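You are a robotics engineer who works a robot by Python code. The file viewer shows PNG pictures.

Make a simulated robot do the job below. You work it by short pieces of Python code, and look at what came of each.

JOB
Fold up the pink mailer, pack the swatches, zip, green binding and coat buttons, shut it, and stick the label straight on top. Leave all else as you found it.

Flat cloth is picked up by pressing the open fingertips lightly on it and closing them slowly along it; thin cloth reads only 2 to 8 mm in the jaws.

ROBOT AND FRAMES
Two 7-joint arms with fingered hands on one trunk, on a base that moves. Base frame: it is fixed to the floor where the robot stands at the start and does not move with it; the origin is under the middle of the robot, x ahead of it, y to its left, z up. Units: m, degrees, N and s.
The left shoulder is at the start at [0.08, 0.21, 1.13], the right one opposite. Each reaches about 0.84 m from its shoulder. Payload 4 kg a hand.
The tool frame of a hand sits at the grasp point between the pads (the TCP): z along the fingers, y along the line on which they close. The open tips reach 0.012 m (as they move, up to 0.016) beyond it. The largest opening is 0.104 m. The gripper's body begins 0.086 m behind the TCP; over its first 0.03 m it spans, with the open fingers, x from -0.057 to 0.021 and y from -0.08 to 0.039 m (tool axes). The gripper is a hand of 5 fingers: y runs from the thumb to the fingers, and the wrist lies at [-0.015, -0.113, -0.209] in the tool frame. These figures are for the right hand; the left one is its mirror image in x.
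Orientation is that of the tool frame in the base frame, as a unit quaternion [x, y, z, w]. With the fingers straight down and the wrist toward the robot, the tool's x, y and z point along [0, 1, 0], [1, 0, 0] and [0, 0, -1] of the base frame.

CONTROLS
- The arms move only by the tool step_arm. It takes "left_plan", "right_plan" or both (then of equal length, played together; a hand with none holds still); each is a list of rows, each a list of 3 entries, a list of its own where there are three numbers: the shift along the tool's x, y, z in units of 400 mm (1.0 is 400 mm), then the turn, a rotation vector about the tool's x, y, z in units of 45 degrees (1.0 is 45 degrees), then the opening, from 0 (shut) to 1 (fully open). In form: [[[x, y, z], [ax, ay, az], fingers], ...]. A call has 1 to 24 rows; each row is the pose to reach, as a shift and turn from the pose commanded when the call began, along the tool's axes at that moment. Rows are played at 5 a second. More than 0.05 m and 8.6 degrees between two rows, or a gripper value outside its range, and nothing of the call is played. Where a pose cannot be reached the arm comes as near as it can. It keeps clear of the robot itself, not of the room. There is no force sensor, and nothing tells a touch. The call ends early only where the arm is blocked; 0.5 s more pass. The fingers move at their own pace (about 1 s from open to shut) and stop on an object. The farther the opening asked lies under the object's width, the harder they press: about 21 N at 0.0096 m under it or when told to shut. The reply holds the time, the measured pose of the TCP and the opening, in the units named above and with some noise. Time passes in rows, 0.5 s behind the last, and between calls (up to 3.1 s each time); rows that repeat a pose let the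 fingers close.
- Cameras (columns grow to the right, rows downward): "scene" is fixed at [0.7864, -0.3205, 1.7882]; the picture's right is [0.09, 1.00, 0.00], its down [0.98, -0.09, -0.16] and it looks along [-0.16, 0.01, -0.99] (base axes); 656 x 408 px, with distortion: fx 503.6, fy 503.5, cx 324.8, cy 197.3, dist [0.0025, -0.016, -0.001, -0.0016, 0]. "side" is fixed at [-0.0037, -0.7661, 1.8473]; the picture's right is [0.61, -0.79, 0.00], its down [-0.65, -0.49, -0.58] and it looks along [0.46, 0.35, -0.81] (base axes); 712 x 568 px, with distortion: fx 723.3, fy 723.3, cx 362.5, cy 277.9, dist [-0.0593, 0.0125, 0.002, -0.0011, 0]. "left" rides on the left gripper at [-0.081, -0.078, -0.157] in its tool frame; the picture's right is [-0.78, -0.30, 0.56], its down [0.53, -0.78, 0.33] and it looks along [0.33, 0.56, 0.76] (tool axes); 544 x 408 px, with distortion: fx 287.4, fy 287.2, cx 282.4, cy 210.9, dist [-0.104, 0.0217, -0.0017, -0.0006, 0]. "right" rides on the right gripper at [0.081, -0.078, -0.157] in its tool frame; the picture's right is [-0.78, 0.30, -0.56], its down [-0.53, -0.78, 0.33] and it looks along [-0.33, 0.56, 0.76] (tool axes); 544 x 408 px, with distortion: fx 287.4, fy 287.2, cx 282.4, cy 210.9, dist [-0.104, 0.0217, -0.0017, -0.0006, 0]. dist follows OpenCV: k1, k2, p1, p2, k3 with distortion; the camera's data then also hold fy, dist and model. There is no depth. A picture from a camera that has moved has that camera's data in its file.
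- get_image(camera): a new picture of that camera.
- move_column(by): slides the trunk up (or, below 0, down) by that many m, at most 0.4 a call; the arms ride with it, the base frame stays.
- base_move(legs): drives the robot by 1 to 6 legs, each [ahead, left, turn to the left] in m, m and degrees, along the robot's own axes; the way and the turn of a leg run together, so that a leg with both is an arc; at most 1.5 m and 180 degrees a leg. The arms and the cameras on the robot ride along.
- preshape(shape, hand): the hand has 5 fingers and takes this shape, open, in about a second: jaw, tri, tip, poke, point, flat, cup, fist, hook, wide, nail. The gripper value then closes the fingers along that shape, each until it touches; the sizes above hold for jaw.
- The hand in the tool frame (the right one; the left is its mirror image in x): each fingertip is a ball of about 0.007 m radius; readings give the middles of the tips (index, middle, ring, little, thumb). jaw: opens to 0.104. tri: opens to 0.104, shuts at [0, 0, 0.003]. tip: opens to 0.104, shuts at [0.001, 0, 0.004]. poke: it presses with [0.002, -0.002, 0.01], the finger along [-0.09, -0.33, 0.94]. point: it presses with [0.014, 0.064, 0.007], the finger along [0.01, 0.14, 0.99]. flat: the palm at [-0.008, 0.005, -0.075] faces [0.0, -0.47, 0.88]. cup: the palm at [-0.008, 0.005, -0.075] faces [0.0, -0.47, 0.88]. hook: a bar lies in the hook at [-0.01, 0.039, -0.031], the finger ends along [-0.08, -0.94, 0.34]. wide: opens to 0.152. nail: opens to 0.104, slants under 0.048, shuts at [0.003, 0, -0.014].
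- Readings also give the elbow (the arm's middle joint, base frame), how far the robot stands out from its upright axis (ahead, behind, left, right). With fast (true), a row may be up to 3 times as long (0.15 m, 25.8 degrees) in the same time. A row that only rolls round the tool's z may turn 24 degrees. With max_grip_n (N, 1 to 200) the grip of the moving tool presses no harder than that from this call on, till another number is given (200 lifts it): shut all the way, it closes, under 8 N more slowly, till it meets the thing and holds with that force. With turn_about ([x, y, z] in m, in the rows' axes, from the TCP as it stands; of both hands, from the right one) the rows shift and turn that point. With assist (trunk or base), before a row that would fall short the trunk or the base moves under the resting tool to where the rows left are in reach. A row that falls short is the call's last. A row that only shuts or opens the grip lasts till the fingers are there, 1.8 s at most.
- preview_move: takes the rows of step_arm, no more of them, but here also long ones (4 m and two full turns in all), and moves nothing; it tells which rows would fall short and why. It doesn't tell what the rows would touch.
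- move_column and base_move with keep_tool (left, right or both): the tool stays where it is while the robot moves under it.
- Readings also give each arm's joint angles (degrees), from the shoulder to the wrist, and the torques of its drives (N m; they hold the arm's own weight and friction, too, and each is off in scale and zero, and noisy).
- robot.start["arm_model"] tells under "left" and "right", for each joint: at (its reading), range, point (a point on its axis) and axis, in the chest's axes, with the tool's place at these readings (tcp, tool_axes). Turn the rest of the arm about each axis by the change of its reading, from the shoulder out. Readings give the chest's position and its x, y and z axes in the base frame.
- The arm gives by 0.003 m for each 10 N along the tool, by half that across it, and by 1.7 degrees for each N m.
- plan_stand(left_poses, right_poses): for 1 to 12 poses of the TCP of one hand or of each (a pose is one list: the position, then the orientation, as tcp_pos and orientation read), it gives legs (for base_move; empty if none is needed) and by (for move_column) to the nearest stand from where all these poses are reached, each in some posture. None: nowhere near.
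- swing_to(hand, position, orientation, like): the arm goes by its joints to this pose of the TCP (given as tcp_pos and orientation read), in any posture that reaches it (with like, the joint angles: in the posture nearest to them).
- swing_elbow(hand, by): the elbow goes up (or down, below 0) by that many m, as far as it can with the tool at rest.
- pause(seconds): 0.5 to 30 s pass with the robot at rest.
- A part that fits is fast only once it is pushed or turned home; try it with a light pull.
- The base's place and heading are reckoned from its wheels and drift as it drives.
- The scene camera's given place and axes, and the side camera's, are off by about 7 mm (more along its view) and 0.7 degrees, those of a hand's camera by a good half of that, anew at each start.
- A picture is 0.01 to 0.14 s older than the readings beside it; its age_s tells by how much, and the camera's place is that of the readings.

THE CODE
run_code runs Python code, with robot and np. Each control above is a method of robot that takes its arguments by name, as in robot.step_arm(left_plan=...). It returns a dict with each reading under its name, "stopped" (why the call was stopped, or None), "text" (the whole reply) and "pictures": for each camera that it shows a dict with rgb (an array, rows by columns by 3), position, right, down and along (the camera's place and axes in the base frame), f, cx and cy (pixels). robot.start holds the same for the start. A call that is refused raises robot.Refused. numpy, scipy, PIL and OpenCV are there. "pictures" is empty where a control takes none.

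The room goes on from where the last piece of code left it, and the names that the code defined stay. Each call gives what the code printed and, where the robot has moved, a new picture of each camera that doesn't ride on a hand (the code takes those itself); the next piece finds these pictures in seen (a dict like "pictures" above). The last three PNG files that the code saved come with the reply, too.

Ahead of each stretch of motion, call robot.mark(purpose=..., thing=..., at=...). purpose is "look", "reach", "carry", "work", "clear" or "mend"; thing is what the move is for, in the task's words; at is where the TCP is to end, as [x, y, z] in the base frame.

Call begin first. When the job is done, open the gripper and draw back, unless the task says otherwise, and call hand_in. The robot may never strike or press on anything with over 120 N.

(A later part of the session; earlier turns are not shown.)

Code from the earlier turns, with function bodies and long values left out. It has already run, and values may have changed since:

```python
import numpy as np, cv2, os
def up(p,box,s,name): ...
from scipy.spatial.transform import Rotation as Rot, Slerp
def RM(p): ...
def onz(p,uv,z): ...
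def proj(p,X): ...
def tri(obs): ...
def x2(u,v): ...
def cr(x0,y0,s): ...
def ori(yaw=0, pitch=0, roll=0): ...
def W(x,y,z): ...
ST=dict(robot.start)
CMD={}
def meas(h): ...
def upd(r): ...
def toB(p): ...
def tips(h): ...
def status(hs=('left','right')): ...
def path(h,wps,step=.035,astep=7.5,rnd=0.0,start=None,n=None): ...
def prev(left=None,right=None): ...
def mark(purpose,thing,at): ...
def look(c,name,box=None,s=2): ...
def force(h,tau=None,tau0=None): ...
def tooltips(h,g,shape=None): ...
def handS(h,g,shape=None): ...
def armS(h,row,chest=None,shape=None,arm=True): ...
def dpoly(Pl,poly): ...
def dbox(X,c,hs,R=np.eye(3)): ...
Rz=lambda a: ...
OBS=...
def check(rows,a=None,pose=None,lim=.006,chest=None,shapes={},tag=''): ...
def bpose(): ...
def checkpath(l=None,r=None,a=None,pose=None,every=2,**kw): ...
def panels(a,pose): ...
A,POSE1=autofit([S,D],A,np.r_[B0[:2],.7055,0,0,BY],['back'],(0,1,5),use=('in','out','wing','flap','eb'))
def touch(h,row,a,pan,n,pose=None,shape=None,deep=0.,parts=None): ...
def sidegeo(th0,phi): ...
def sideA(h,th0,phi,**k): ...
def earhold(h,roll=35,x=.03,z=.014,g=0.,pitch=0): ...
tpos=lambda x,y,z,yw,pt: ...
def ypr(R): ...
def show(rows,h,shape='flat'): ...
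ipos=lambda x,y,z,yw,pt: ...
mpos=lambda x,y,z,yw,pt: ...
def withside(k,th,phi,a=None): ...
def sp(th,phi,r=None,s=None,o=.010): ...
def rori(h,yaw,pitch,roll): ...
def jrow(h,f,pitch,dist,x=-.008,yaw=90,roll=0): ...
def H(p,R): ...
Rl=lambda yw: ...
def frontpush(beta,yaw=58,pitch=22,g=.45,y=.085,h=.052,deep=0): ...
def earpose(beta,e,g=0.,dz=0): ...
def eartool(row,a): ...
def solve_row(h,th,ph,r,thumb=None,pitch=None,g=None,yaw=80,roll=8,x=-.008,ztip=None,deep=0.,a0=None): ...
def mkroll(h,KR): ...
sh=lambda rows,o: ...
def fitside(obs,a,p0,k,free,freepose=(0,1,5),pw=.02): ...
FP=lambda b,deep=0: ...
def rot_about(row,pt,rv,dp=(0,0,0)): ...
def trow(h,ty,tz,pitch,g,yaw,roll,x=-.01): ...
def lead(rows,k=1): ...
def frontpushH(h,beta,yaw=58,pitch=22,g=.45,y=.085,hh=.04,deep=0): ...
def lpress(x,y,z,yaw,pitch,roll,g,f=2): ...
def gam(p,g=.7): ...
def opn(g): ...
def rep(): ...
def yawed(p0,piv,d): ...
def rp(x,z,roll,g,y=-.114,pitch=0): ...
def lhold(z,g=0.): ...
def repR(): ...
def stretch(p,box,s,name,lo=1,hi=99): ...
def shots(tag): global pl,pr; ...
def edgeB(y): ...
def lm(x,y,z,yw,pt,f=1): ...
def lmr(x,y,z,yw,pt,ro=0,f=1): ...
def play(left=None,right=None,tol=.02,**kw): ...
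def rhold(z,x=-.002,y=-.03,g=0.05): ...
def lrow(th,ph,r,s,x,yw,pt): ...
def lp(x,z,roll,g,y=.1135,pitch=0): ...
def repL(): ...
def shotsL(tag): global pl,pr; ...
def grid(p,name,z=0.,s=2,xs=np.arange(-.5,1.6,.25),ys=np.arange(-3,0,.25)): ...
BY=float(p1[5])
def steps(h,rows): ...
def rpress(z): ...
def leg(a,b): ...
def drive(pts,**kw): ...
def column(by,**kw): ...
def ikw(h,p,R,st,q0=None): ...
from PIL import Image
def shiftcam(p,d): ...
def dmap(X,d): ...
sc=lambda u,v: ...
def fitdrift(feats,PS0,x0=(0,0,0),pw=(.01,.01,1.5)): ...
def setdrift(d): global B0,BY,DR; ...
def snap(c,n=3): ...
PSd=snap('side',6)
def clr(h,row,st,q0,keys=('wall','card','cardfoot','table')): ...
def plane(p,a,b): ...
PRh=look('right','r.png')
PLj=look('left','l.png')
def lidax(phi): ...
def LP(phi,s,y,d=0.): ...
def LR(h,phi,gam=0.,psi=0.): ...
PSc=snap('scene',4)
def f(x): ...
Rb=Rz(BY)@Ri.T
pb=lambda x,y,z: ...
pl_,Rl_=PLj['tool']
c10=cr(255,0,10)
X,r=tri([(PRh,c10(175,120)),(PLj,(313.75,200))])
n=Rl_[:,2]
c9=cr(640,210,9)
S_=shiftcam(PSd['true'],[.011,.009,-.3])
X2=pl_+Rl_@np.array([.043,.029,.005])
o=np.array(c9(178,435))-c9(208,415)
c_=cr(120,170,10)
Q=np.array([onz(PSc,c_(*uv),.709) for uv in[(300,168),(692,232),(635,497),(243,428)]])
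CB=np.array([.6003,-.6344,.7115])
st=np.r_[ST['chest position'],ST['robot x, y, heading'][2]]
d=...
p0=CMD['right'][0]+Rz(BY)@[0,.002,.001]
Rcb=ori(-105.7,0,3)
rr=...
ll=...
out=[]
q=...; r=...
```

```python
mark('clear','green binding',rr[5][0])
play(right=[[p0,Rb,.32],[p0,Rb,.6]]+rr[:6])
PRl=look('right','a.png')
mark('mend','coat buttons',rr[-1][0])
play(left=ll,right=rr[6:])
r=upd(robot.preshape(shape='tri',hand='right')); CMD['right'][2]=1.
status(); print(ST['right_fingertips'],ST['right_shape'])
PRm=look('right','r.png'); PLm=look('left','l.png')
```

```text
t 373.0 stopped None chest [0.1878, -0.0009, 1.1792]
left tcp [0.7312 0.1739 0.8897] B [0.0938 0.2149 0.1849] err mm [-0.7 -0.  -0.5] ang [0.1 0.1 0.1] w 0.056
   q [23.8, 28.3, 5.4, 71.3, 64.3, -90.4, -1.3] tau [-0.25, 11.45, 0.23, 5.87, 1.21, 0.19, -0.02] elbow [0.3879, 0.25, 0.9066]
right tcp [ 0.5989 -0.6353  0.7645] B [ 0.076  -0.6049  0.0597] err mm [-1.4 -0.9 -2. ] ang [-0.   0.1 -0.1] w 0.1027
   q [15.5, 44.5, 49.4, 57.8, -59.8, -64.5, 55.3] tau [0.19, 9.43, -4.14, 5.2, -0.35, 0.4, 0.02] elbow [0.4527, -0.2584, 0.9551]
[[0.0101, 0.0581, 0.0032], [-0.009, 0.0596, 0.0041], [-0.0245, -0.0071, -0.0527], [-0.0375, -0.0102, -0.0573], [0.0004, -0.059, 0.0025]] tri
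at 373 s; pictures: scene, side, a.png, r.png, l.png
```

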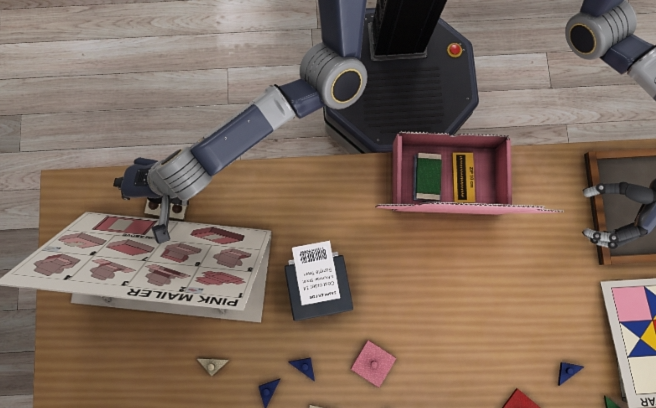

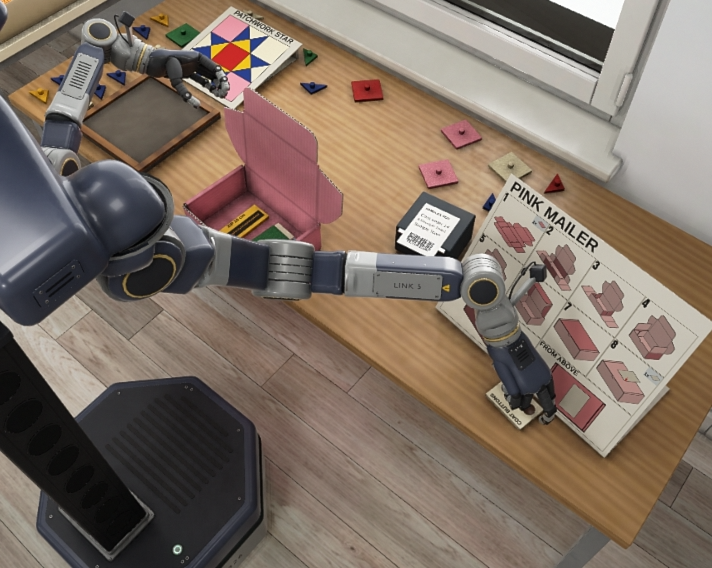

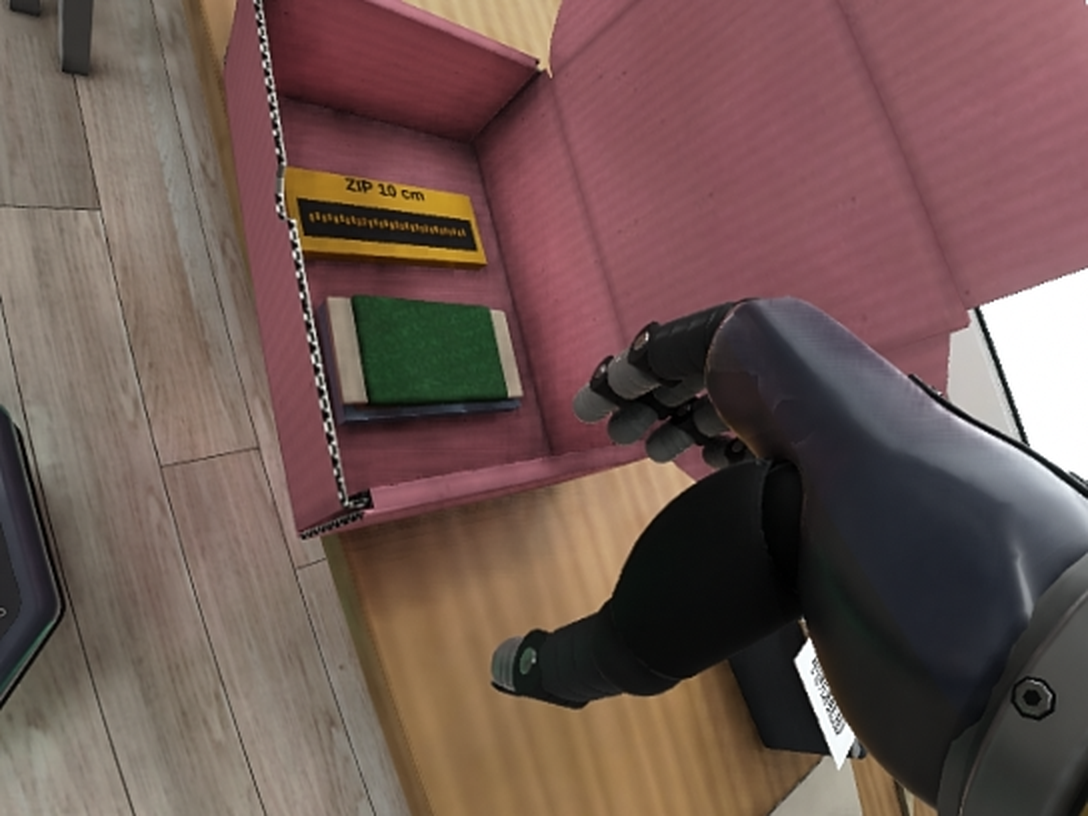

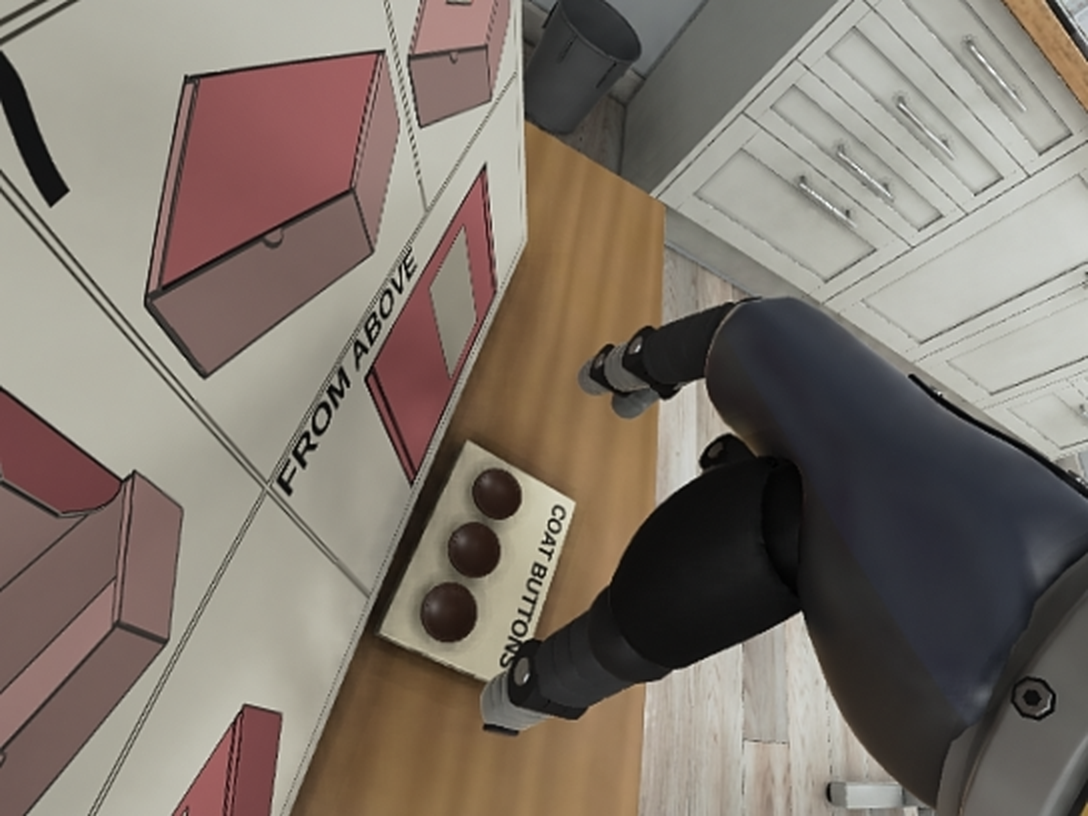

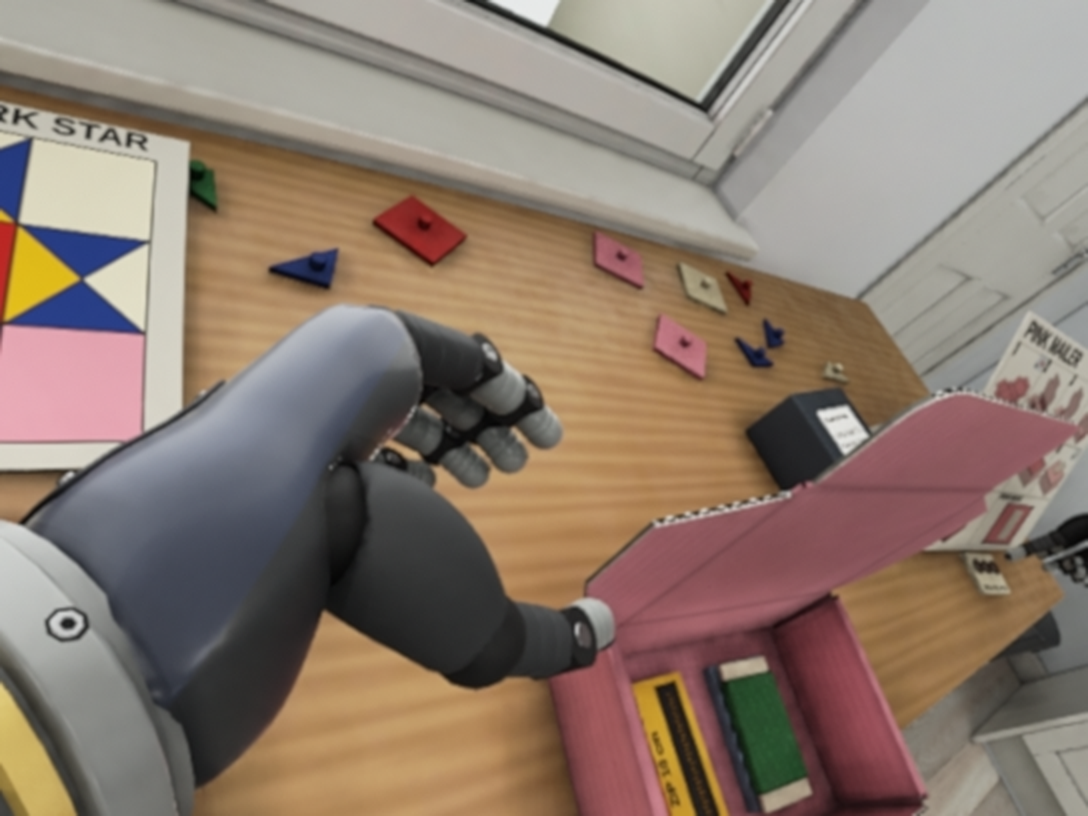

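```python
for z in(.706,.708):
    Q=np.array([onz(PRm,x2(*uv),z) for uv in[(468,440),(576,502),(378,632)]]); print(Q,(Q[1]+Q[2])/2,np.linalg.norm(Q[0]-Q[1]),np.linalg.norm(Q[0]-Q[2]),np.degrees(np.arctan2(*(Q[2]-Q[0])[1::-1])))
print(tips('right'))
up(PRm,(180,210,300,350),7,'r.png')
```

```text
[[ 0.6181 -0.6814  0.706 ]
 [ 0.5617 -0.6662  0.706 ]
 [ 0.641  -0.5978  0.706 ]] [ 0.6013 -0.632   0.706 ] 0.05845660382366721 0.08664170167158786 74.71405865075786
[[ 0.6188 -0.6805  0.708 ]
 [ 0.5629 -0.6654  0.708 ]
 [ 0.6414 -0.5977  0.708 ]] [ 0.6022 -0.6316  0.708 ] 0.05792501646974317 0.0858538072350586 74.71405865075778
[[ 0.593  -0.694   0.7619]
 [ 0.5743 -0.6903  0.76  ]
 [ 0.5747 -0.621   0.8159]
 [ 0.5629 -0.6145  0.8198]
 [ 0.6154 -0.5787  0.762 ]]
at 373 s; pictures: r.png
```

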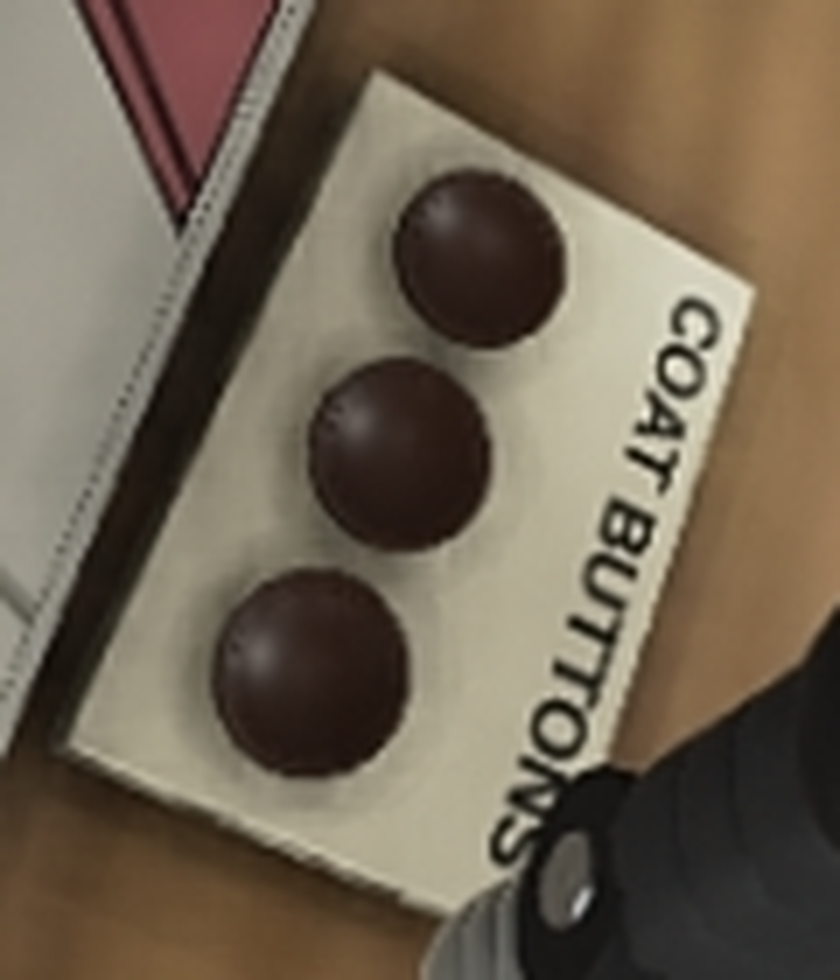

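```python
Rcb=ori(-105.3,.5,1); CB=np.array([.6028,-.6312,.7135])
rr=[[CB+[0,0,z],Rcb,1.] for z in(.035,.018,.007,0)]
tau0=ST['right_joint torques']
mark('mend','coat buttons',CB)
play(right=rr)
status(('right',)); print(tips('right'),force('right',tau0=tau0))
PRn=look('right','r.png')
```

```text
t 374.2 stopped None chest [0.1878, -0.001, 1.1792]
right tcp [ 0.6014 -0.633   0.7129] B [ 0.0782 -0.6023  0.0081] err mm [-1.4 -1.8 -0.6] ang [ 0.  -0.1 -0.1] w 0.1021
   q [18.5, 43.2, 47.3, 47.1, -63.5, -59.3, 63.6] tau [0.13, 8.93, -3.27, 5.76, -0.37, 0.3, 0.04] elbow [0.4417, -0.2691, 0.9507]
[[ 0.5958 -0.6917  0.7103]
 [ 0.577  -0.6881  0.7091]
 [ 0.5787 -0.6183  0.767 ]
 [ 0.5681 -0.6153  0.7742]
 [ 0.6175 -0.5763  0.71  ]] [ 1.6755 -1.2896 -1.0384]
at 374 s; pictures: scene, side, r.png
```

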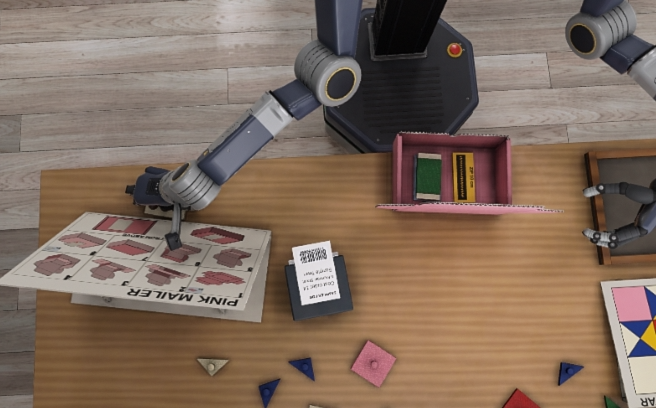

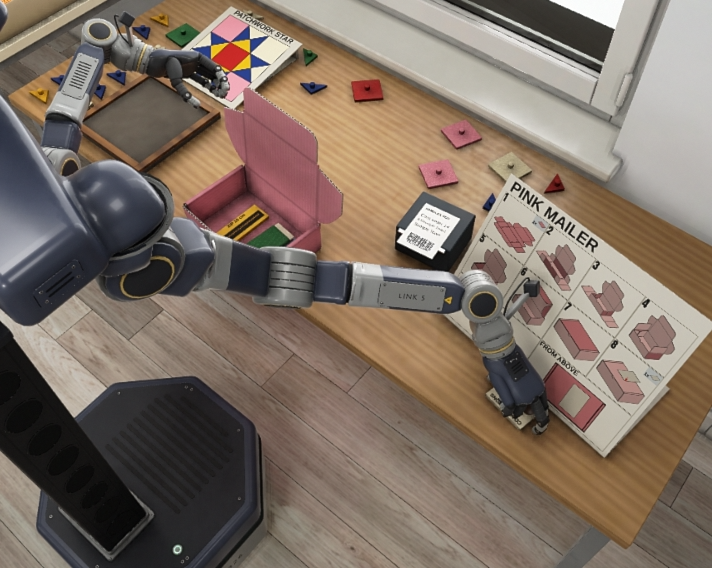

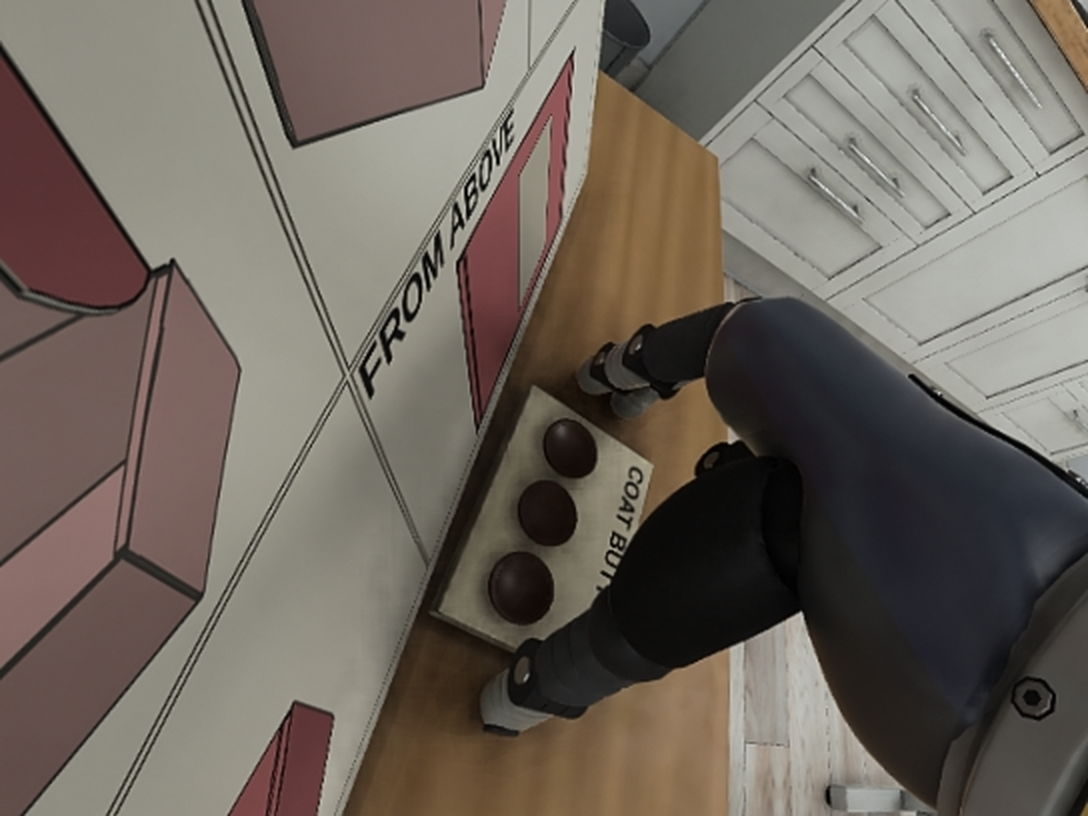

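```python
p=CB+[0,.001,-.0045]; tau0=ST['right_joint torques']
play(right=[[p,Rcb,.95]])
status(('right',)); print(tips('right'),force('right',tau0=tau0))
print(tri([(PRm,x2(468,440)),(PRn,x2(533,386))]),tri([(PRm,x2(576,502)),(PRn,x2(653,465))]))
```

```text
t 374.9 stopped None chest [0.1855, -0.0006, 1.1787]
right tcp [ 0.6012 -0.6326  0.7105] B [ 0.0779 -0.6019  0.0057] err mm [-1.6 -2.4  1.5] ang [-0.4  0.1  0. ] w 0.0957
   q [18.6, 43.0, 47.1, 46.6, -63.9, -58.8, 64.4] tau [-0.01, 8.05, -2.75, 3.97, 0.0, 0.06, 0.07] elbow [0.4417, -0.2691, 0.9507]
[[ 0.5958 -0.6886  0.7074]
 [ 0.5774 -0.6855  0.7079]
 [ 0.5787 -0.6176  0.7645]
 [ 0.5682 -0.613   0.7716]
 [ 0.6163 -0.5792  0.7075]] [-1.5331  0.6607  4.2547]
(array([ 0.6204, -0.6775,  0.7137]), [array([0.3, 0.4]), array([-0.4, -0.5])]) (array([ 0.5677, -0.6617,  0.7166]), [array([0.2, 0.4]), array([-0.2, -0.5])])
at 375 s; pictures: scene, side
```

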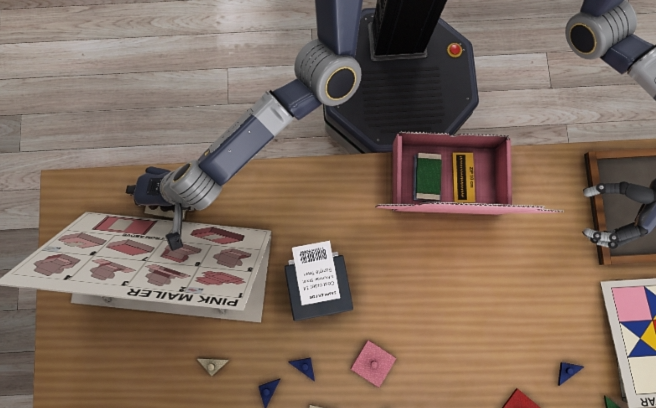

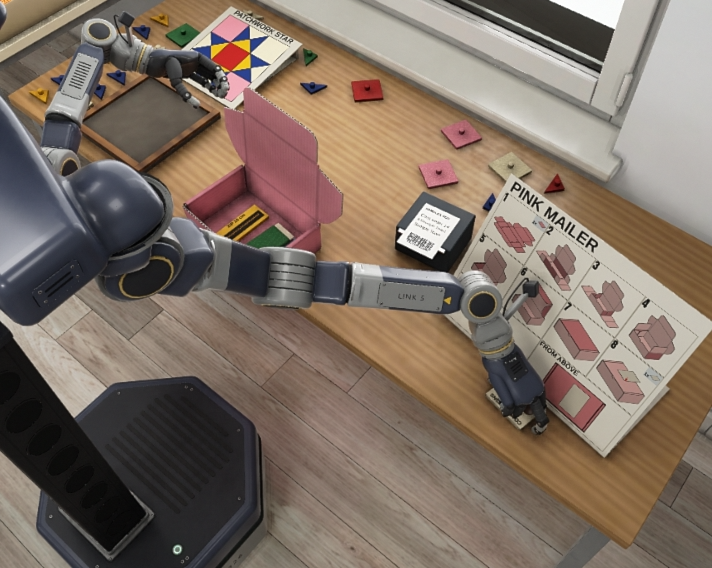

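```python
play(right=[[p,Rcb,.68]],max_grip_n=12)
print(ST['right_grip_width'],tips('right')); PRo=snap('right')
play(right=[[p+[-.001*k,0,z],Rcb,.68] for k,z in enumerate((.006,.013,.022))])
status(('right',)); print(ST['right_fingertips']); PRp=snap('right')
ims=[np.array(Image.fromarray(q['rgb']).crop((200,170,360,370)).resize((800,1000),Image.LANCZOS)) for q in(PRo,PRp)]
Image.fromarray((255*(np.hstack(ims)/255)**.7).astype(np.uint8)).save('b.png')
```

```text
0.0803 [[ 0.5964 -0.6821  0.7076]
 [ 0.5801 -0.6753  0.7089]
 [ 0.5788 -0.6179  0.7648]
 [ 0.5664 -0.6133  0.7719]
 [ 0.6146 -0.5835  0.7072]]
t 376.7 stopped None chest [0.186, -0.0011, 1.1786]
right tcp [ 0.5998 -0.6308  0.7299] B [ 0.0763 -0.6003  0.0251] err mm [-1.  -0.6 -1.1] ang [ 0.  -0.1  0. ] w 0.0804
   q [17.0, 43.0, 47.6, 51.4, -61.9, -61.7, 60.6] tau [0.18, 9.29, -3.39, 5.27, -0.43, 0.34, 0.06] elbow [0.4445, -0.2636, 0.9491]
[[0.0092, 0.0468, 0.0036], [-0.0085, 0.0475, 0.0038], [-0.0246, -0.0067, -0.0639], [-0.0371, -0.0068, -0.0686], [-0.0001, -0.0467, 0.0022]]
at 377 s; pictures: scene, side, b.png
```

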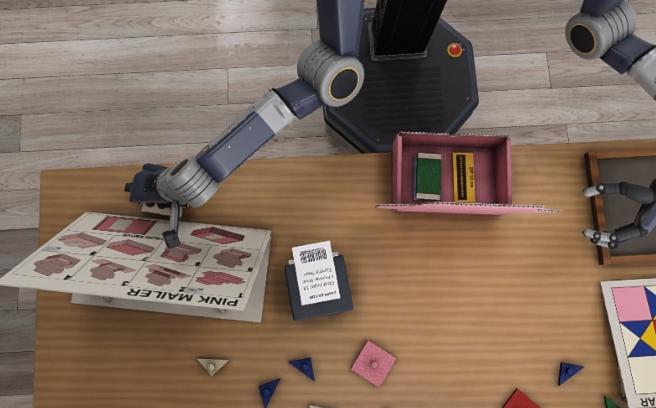

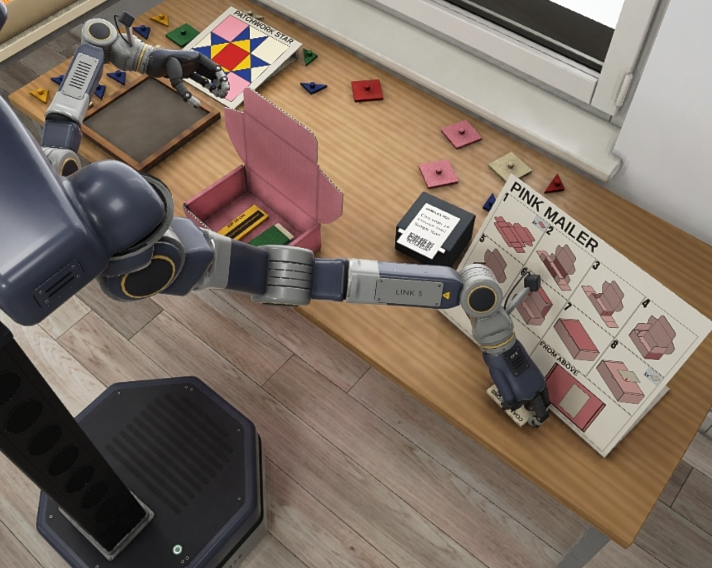

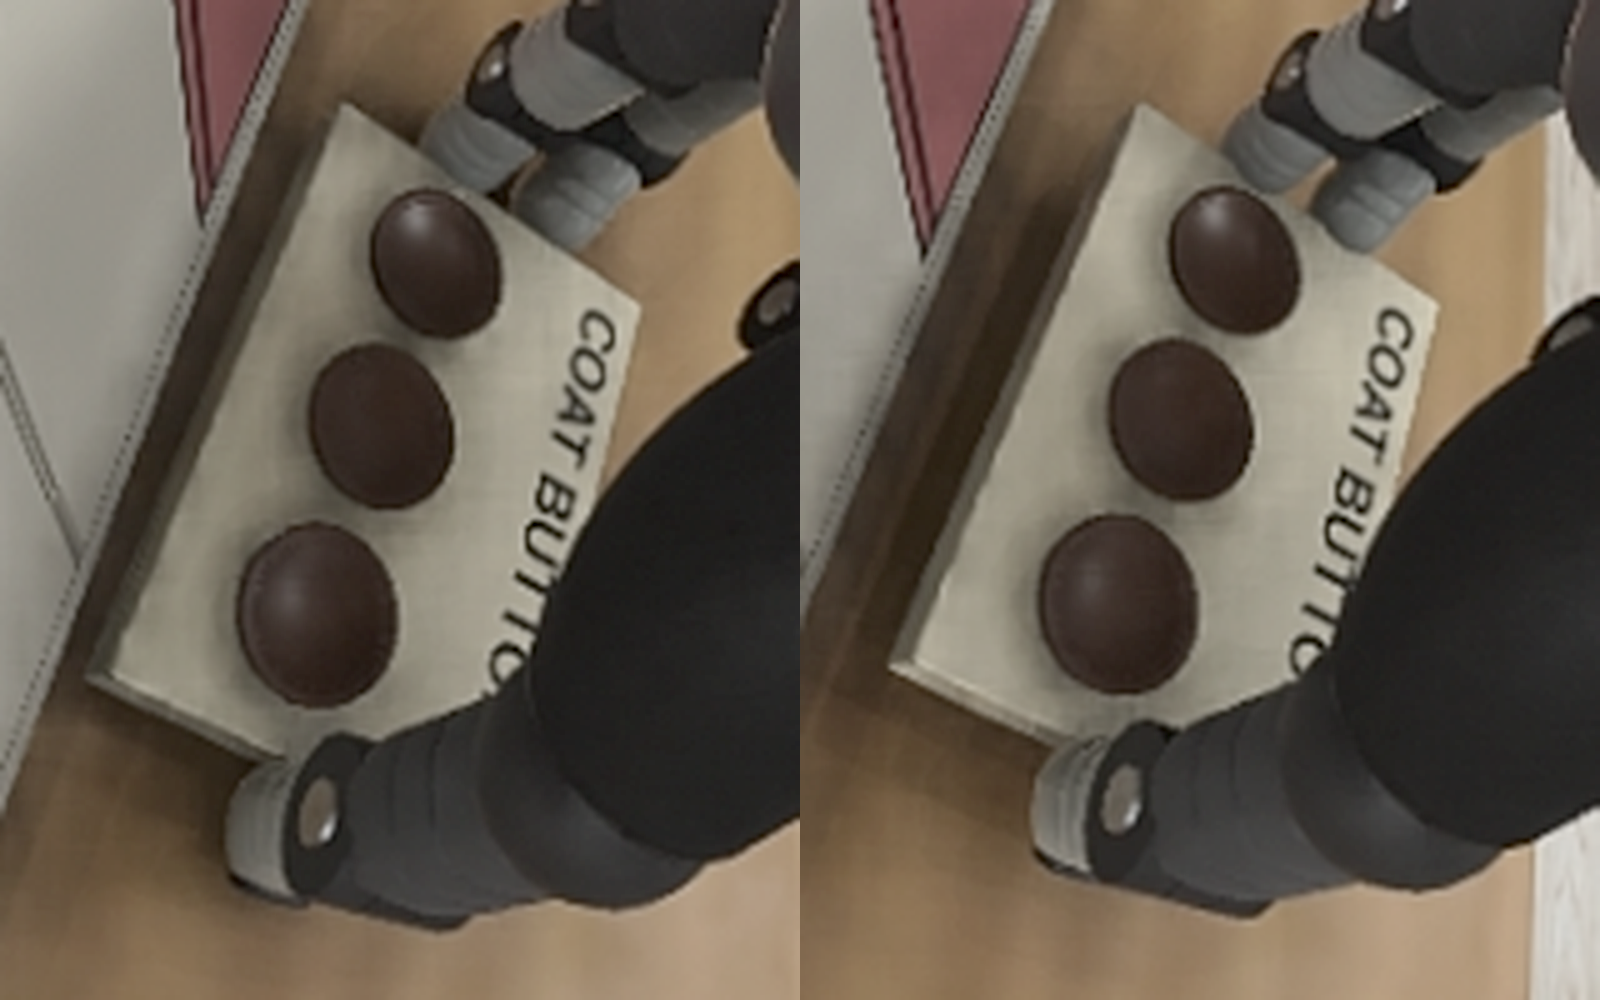

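```python
Rbb=ori(BY,.5,1)
rr=path('right',[(np.array([.588,-.52,.745]),ori(-85,.5,1),None),(np.array([.582,-.29,.765]),ori(-42,.5,1),None),(W(-.008,-.17,.10),ori(-22,.5,1),None),(W(-.004,-.03,.10),Rbb,None),(W(-.002,.04,.085),Rbb,None),(W(-.002,.04,.04),Rbb,None)],rnd=.9,step=.037)
rr+=[[W(-.002,.04,z),Rbb,.68] for z in(.03,.025)]
print(len(rr),steps('right',rr)); checkpath(r=rr,a=A,pose=bpose(),lim=.015,every=1)
check({'right':[rr[-1][0],Rbb,.88]},A,bpose(),lim=.015)
T_,P=panels(A,bpose()); zc=np.array([[x,y,.013] for x in np.linspace(-.03,.03,4) for y in np.linspace(-.044,.044,5)])
print([round(1000*min(dpoly((r[0]+zc@r[1].T-T_[k][:3,3])@T_[k][:3,:3],P[k]).min() for k in P if not k.startswith(('slot','base')))) for r in rr])
q=ST['right_joint angles']; out=[]
for r in rr: q=ikw('right',r[0],r[1],st,q)[0]; out.append(q.astype(int).tolist())
print(out[::3],out[-1])
```

```text
22 (np.float64(0.035), np.float64(6.7))
0 hands forearm-forearm 382
1 hands forearm-forearm 359
2 hands forearm-forearm 350
3 hands forearm-forearm 354
4 hands forearm-forearm 362
5 hands forearm-forearm 372
6 hands forearm-forearm 382
7 hands forearm-forearm 393
8 hands thumbTip-cam 370
9 hands thumbTip-cam 343
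10 hands thumbTip-cam 321
11 hands thumbTip-cam 303
12 hands thumbTip-cam 284
13 hands thumbTip-cam 260
14 hands thumbTip-cam 236
15 hands forearm-cam 210
16 hands forearm-cam 184
17 hands forearm-cam 160
18 hands forearm-cam 145
19 hands forearm-cam 140
20 hands thumbTip-cam 140
21 r/base:middleTip+14 | hands thumbTip-cam 140
 r/base:middleTip+14 | r/front:thumb+12,thumbTip+14
[373, 336, 301, 267, 235, 205, 179, 155, 122, 91, 62, 34, 14, 14, 14, 24, 34, 32, 32, 31, 31, 30]
[[10, 37, 48, 62, -55, -63, 53], [-9, 17, 46, 87, -36, -70, 43], [-22, 0, 37, 102, -24, -74, 43], [-30, -9, 27, 112, -20, -75, 43], [-38, -7, 19, 118, -19, -80, 36], [-45, 2, 11, 110, -24, -83, 38], [-50, 12, 6, 94, -29, -80, 48], [-50, 10, 6, 87, -30, -73, 53]] [-50, 10, 6, 87, -30, -73, 53]
at 377 s; pictures: none, as the robot has not moved
```

```python
mark('carry','coat buttons',rr[-1][0])
play(right=rr)
status(('right',)); print(toB(tips('right'))); PRq=look('right','r.png')
```

```text
t 382.0 stopped None chest [0.1863, 0.0009, 1.1793]
right tcp [0.6104 0.0122 0.7282] B [-0.0032  0.0378  0.0234] err mm [-1.5 -2.  -1.6] ang [0.2 0.2 0. ] w 0.0803
   q [-57.2, 9.6, 13.6, 87.7, -30.4, -72.0, 52.5] tau [0.24, 5.27, 0.1, 6.19, -0.36, 0.42, 0.02] elbow [0.2692, -0.187, 0.8791]
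[[ 0.0426  0.0468  0.0195]
 [ 0.0443  0.0294  0.0196]
 [-0.0087  0.0122  0.0883]
 [-0.0086 -0.0008  0.0938]
 [-0.0499  0.0378  0.021 ]]
at 382 s; pictures: scene, side, r.png
```

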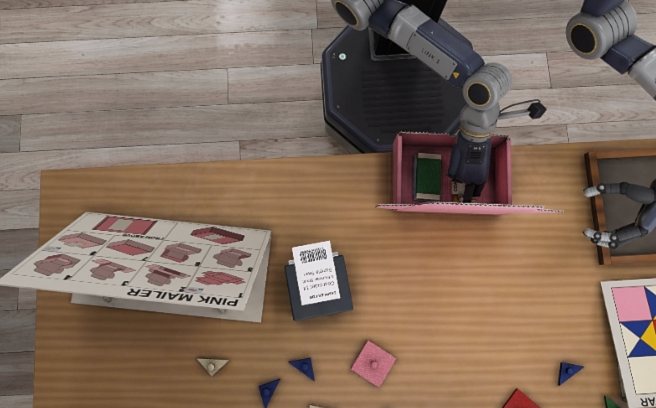

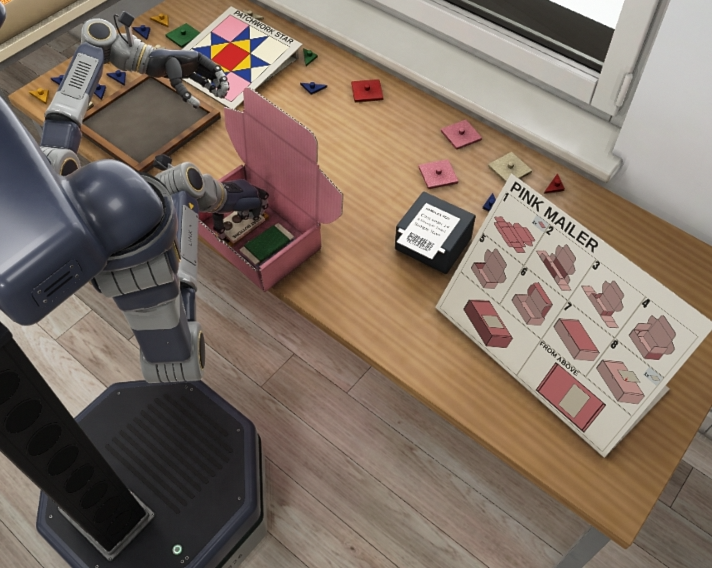

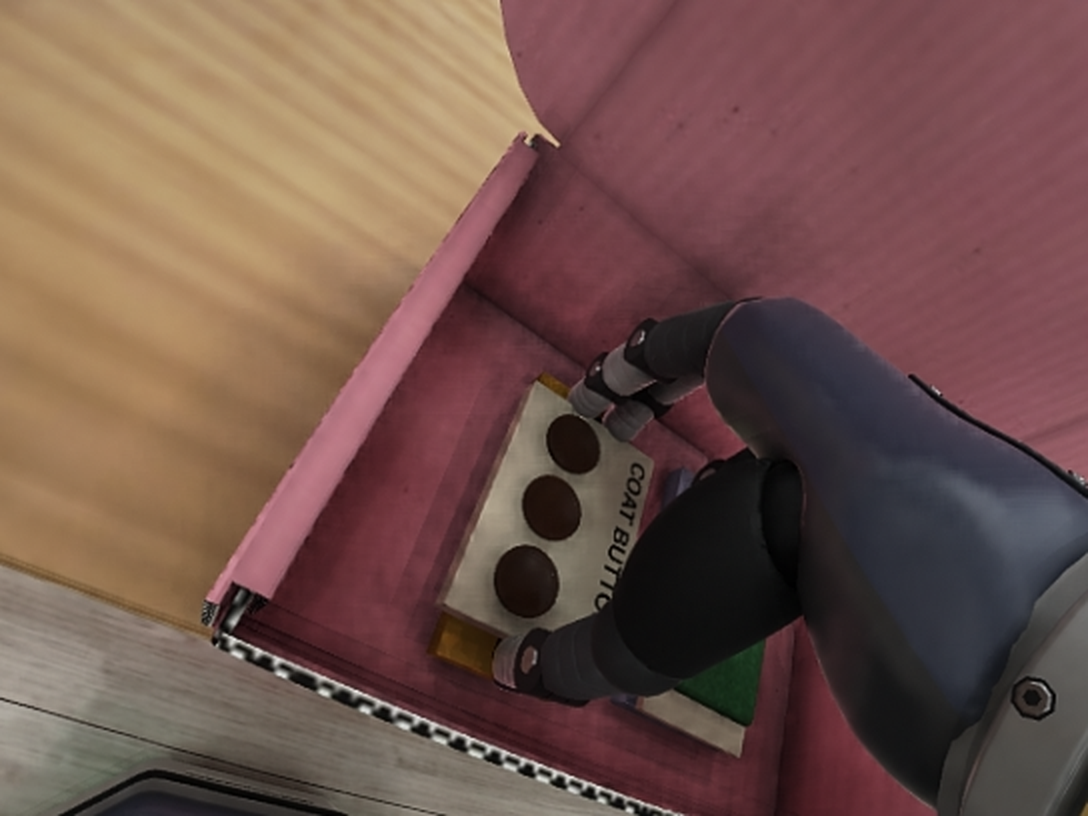

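```python
SG={'left':1,'right':-1}
def thumb(h,g): return tooltips(h,g,'jaw')[4]
def fing(h,g): return tooltips(h,g,'jaw')[:2].mean(0)
def AA(phi,al=0,be=0,back=None):
    a=dict(A); a['back']=A['back'] if back is None else back; a['lid']=180-a['back']-phi; a['wingL']=a['wingR']=al; a['flap']=be; return a
def hinge(back): b=np.radians(back); return np.array([.076+.071*np.cos(b),0,.071*np.sin(b)])
def wingpose(h,phi,al,w,psi,g,s=.095,gam_=25,r=.0098):
    a=np.radians(al); R=LR(h,phi,gam_,psi)
    T=LP(phi,s,SG[h]*(.104+w*np.cos(a)+r*np.sin(a)),-w*np.sin(a)+r*np.cos(a))
    return [T-R@thumb(h,g),R,g]
def wingtouch(h,phi,al,w,psi,g,deep=0,**kw):
    row=wingpose(h,phi,al,w,psi,g,**kw); u,Y,n=lidax(phi); a=np.radians(al); nn=n*np.cos(a)+SG[h]*Y*np.sin(a)
    return touch(h,row,AA(phi,al),'wing'+h[0].upper(),nn,deep=deep,parts=('thumb',)),row
HB=hinge(85)
for al,w,psi,g in[(0,.050,-35,.5),(15,.047,-35,.5),(30,.044,-33,.5),(50,.043,-20,.5),(70,.043,-5,.5),(90,.043,10,.5),(105,.043,20,.4)]:
    rows={}
    for h in SG: rows[h],r0=wingtouch(h,95,al,w,psi,g)
    u,Y,n=lidax(95); F=rows['left'][0]+rows['left'][1]@fing('left',g)-W(*HB)
    check(rows,AA(95,al),bpose(),lim=.008,tag=f'{al} off {np.linalg.norm(rows[h][0]-r0[0])*1000:.0f} F {F@u:.3f} {F@Y:.3f} {F@n:.3f}')
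    print('     ',[ikw(h,rows[h][0],rows[h][1],st,q0)[0].astype(int).tolist() for h,q0 in(('left',[10,0,-20,90,40,-40,0]),('right',[-10,0,20,90,40,-40,0]))])
for phi in(75,55,35):
    rows={h:wingpose(h,phi,105,.043,20,.4) for h in SG}
    check(rows,AA(phi,105),bpose(),lim=.008,tag=phi)
    print('     ',[ikw(h,rows[h][0],rows[h][1],st,q0)[0].astype(int).tolist() for h,q0 in(('left',[10,0,-20,90,90,-60,-30]),('right',[-10,0,20,90,90,-60,-30]))])
```

```text
0 off 28 F 0.109 0.189 0.093 l/wingL:thumb-0 | r/wingR:thumb-0 | hands thumbTip-thumbTip 294
      [[19, 9, -10, 85, 64, -36, 3], [-8, -1, 22, 95, 56, -30, 10]]
15 off 20 F 0.109 0.192 0.072 l/wingL:thumb-0 | r/wingR:thumb-0 | hands thumbTip-thumbTip 300
      [[21, 6, -9, 89, 64, -38, 2], [-7, -5, 21, 99, 58, -30, 10]]
30 off 12 F 0.108 0.186 0.054 l/wingL:thumb-0 | r/wingR:thumb-0 | hands thumbTip-thumbTip 292
      [[22, 3, -8, 93, 64, -42, 2], [-6, -8, 21, 102, 59, -32, 10]]
50 off 0 F 0.102 0.160 0.037 l/wingL:thumb-0,thumbTip+1 | r/wingR:thumb-0,thumbTip+0 | hands thumbTip-thumbTip 265
      [[23, 7, -8, 91, 64, -58, 4], [-5, -4, 25, 102, 61, -51, 8]]
70 off 0 F 0.095 0.133 0.030 l/wingL:thumbTip-0,thumb+7 | r/wingR:thumbTip-0,thumb+7 | hands thumbTip-thumbTip 241
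      [[24, 16, -9, 83, 66, -73, 4], [-2, 6, 26, 95, 60, -72, 6]]
90 off 0 F 0.087 0.103 0.023 l/wingL:thumbTip-0 | r/wingR:thumbTip-0 | hands indexTip-indexTip 186
      [[22, 25, -11, 72, 69, -83, 4], [2, 16, 23, 86, 58, -87, 5]]
105 off 0 F 0.084 0.085 0.009 l/lid:middleTip-1,indexTip-1,ringTip+1 | l/wingL:thumbTip-0,ringTip+5 | r/lid:middleTip-1,indexTip-1,ringTip+1 | r/wingR:thumbTip-0,ringTip+5 | hands indexTip-indexTip 149
      [[19, 31, -12, 64, 71, -90, 3], [3, 21, 21, 78, 57, -95, 4]]
75 l/lid:middleTip-1,indexTip-1,ringTip+1 | l/wingL:thumbTip+0,ringTip+5 | r/lid:middleTip-1,indexTip-1,ringTip+1 | r/wingR:thumbTip-0,ringTip+5 | hands indexTip-indexTip 149
      [[26, 20, -16, 75, 76, -84, -16], [1, 9, 23, 88, 67, -86, -15]]
55 l/lid:middleTip-1,indexTip-1,ringTip+1 | l/wingL:thumbTip+0,ringTip+5 | r/lid:middleTip-1,indexTip-1,ringTip+1 | r/wingR:thumbTip+0,ringTip+5 | hands indexTip-indexTip 149
      [[27, 10, -11, 78, 83, -83, -42], [-4, -1, 27, 90, 81, -78, -41]]
35 l/lid:middleTip-1,indexTip-1,ringTip+1 | l/wingL:thumbTip-0,ringTip+5 | r/lid:middleTip-1,indexTip-1,ringTip+1 | r/wingR:thumbTip+0,ringTip+5 | hands indexTip-indexTip 149
      [[26, 5, -7, 73, 92, -86, -71], [-5, -7, 26, 83, 97, -76, -72]]
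at 382 s; pictures: none, as the robot has not moved
```

```python
PSc=snap('scene',6); box=(540,150,656,270); s_=9
im=np.array(Image.fromarray(PSc['rgb']).crop(box).resize(((box[2]-box[0])*s_,(box[3]-box[1])*s_),Image.LANCZOS)); im=(255*(im/255)**.8).astype(np.uint8)
p_,R_=meas('left'); S,N,_=armS('left',[p_,R_,.55],arm=False)
for x,nm in zip(S,N):
    if nm.startswith(('thumb','index')):
        uv=(proj(PSc,x[:3])[0]-box[:2]+.5)*s_; d=np.linalg.norm(x[:3]-PSc['position']); cv2.circle(im,(int(uv[0]),int(uv[1])),int(x[3]*503/d*s_*1.1),(0,255,0),1)
Image.fromarray(im).save('a.png')
S,N=handS('left',.5); print(S[[n.startswith('thumb') for n in N]].round(4))
```

```text
[[-0.006  -0.027  -0.09    0.017 ]
 [-0.0051 -0.0351 -0.0773  0.0149]
 [-0.0043 -0.0408 -0.0645  0.0133]
 [-0.0034 -0.0442 -0.0514  0.0119]
 [-0.0026 -0.0452 -0.0382  0.0106]
 [-0.0017 -0.0438 -0.0248  0.0094]
 [-0.0009 -0.0401 -0.0113  0.0082]
 [-0.     -0.034   0.0025  0.007 ]]
at 382 s; pictures: a.png
```

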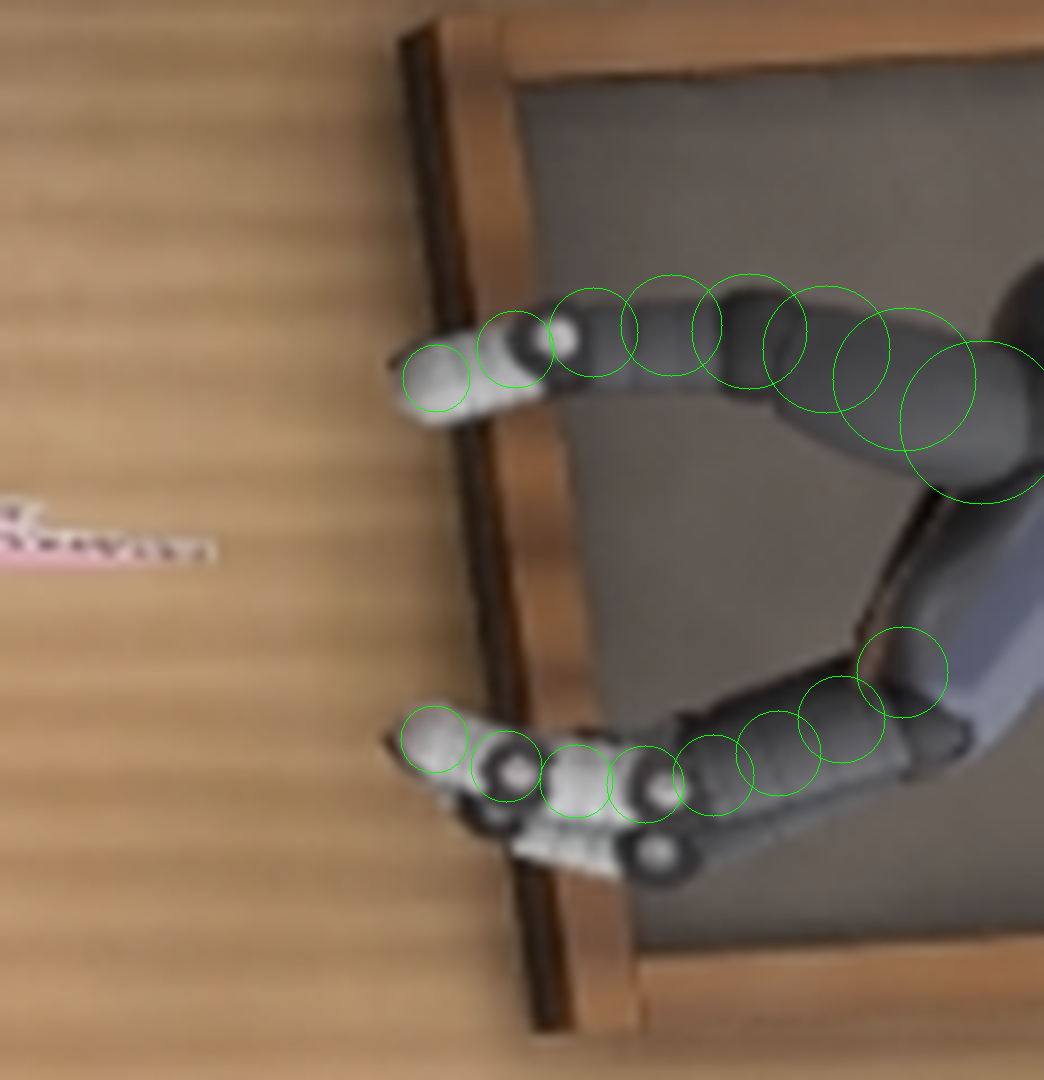

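```python
def Tpose(h,phi,Y,n,psi,g,s=.095,gam_=25):
    R=LR(h,phi,gam_,psi); return [LP(phi,s,SG[h]*Y,n)-R@thumb(h,g),R,g]
preL=Tpose('left',95,.185,.034,-25,.5); preR=Tpose('right',95,.185,.034,-25,.5)
p0=W(0,.041,.024)
midR=Rot.from_matrix(np.array([Rbb,preR[1]])).mean().as_matrix()
rr=path('right',[(W(-.002,.04,.105),Rbb,.88),(W(-.025,-.10,.15),midR,.6),(Tpose('right',95,.215,-.035,-25,.5)[0],preR[1],.5),(Tpose('right',95,.205,.025,-25,.5)[0],None,None),preR],rnd=1.,start=[p0,Rbb,.88])
ll=path('left',[(Tpose('left',95,.205,.02,-15,.5)[0],LR('left',95,25,-15),.5),preL],rnd=2,n=10)
print(len(rr),steps('right',rr)); checkpath(ll,rr,AA(95),bpose(),lim=.015,every=1)
q=ST['right_joint angles']; out=[]
for r in rr: q=ikw('right',r[0],r[1],st,q)[0]; out.append(q.astype(int).tolist())
print(out[::3],out[-1]); prev(right=rr)
```

```text
15 (np.float64(0.033), np.float64(7.0))
0 r/front:thumb+14 | hands forearm-cam 141
1 hands forearm-cam 142
2 hands forearm-cam 162
3 hands forearm-cam 193
4 hands forearm-cam 225
5 hands forearm-cam 259
6 hands thumbTip-indexTip 291
7 hands thumbTip-indexTip 313
8 hands thumbTip-indexTip 330
9 hands thumbTip-indexTip 348
10 hands thumbTip-thumbTip 365
11 hands forearm-forearm 354
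12 hands forearm-forearm 331
13 hands forearm-forearm 313
14 hands forearm-forearm 306
[[-57, 12, 14, 91, -30, -77, 49], [-54, 3, 17, 111, -22, -78, 47], [-46, -23, 26, 126, 2, -54, 51], [-53, -32, 52, 116, 45, -33, 35], [-69, -29, 75, 98, 84, -29, 10]] [-90, -30, 88, 90, 79, -24, 18]
right every row is in reach
right fingertips at the last pose, as now bent (base frame): [[0.775, -0.264, 0.881], [0.774, -0.272, 0.865], [0.693, -0.304, 0.874], [0.688, -0.313, 0.866], [0.694, -0.221, 0.864]]
at 382 s; pictures: scene, side
```

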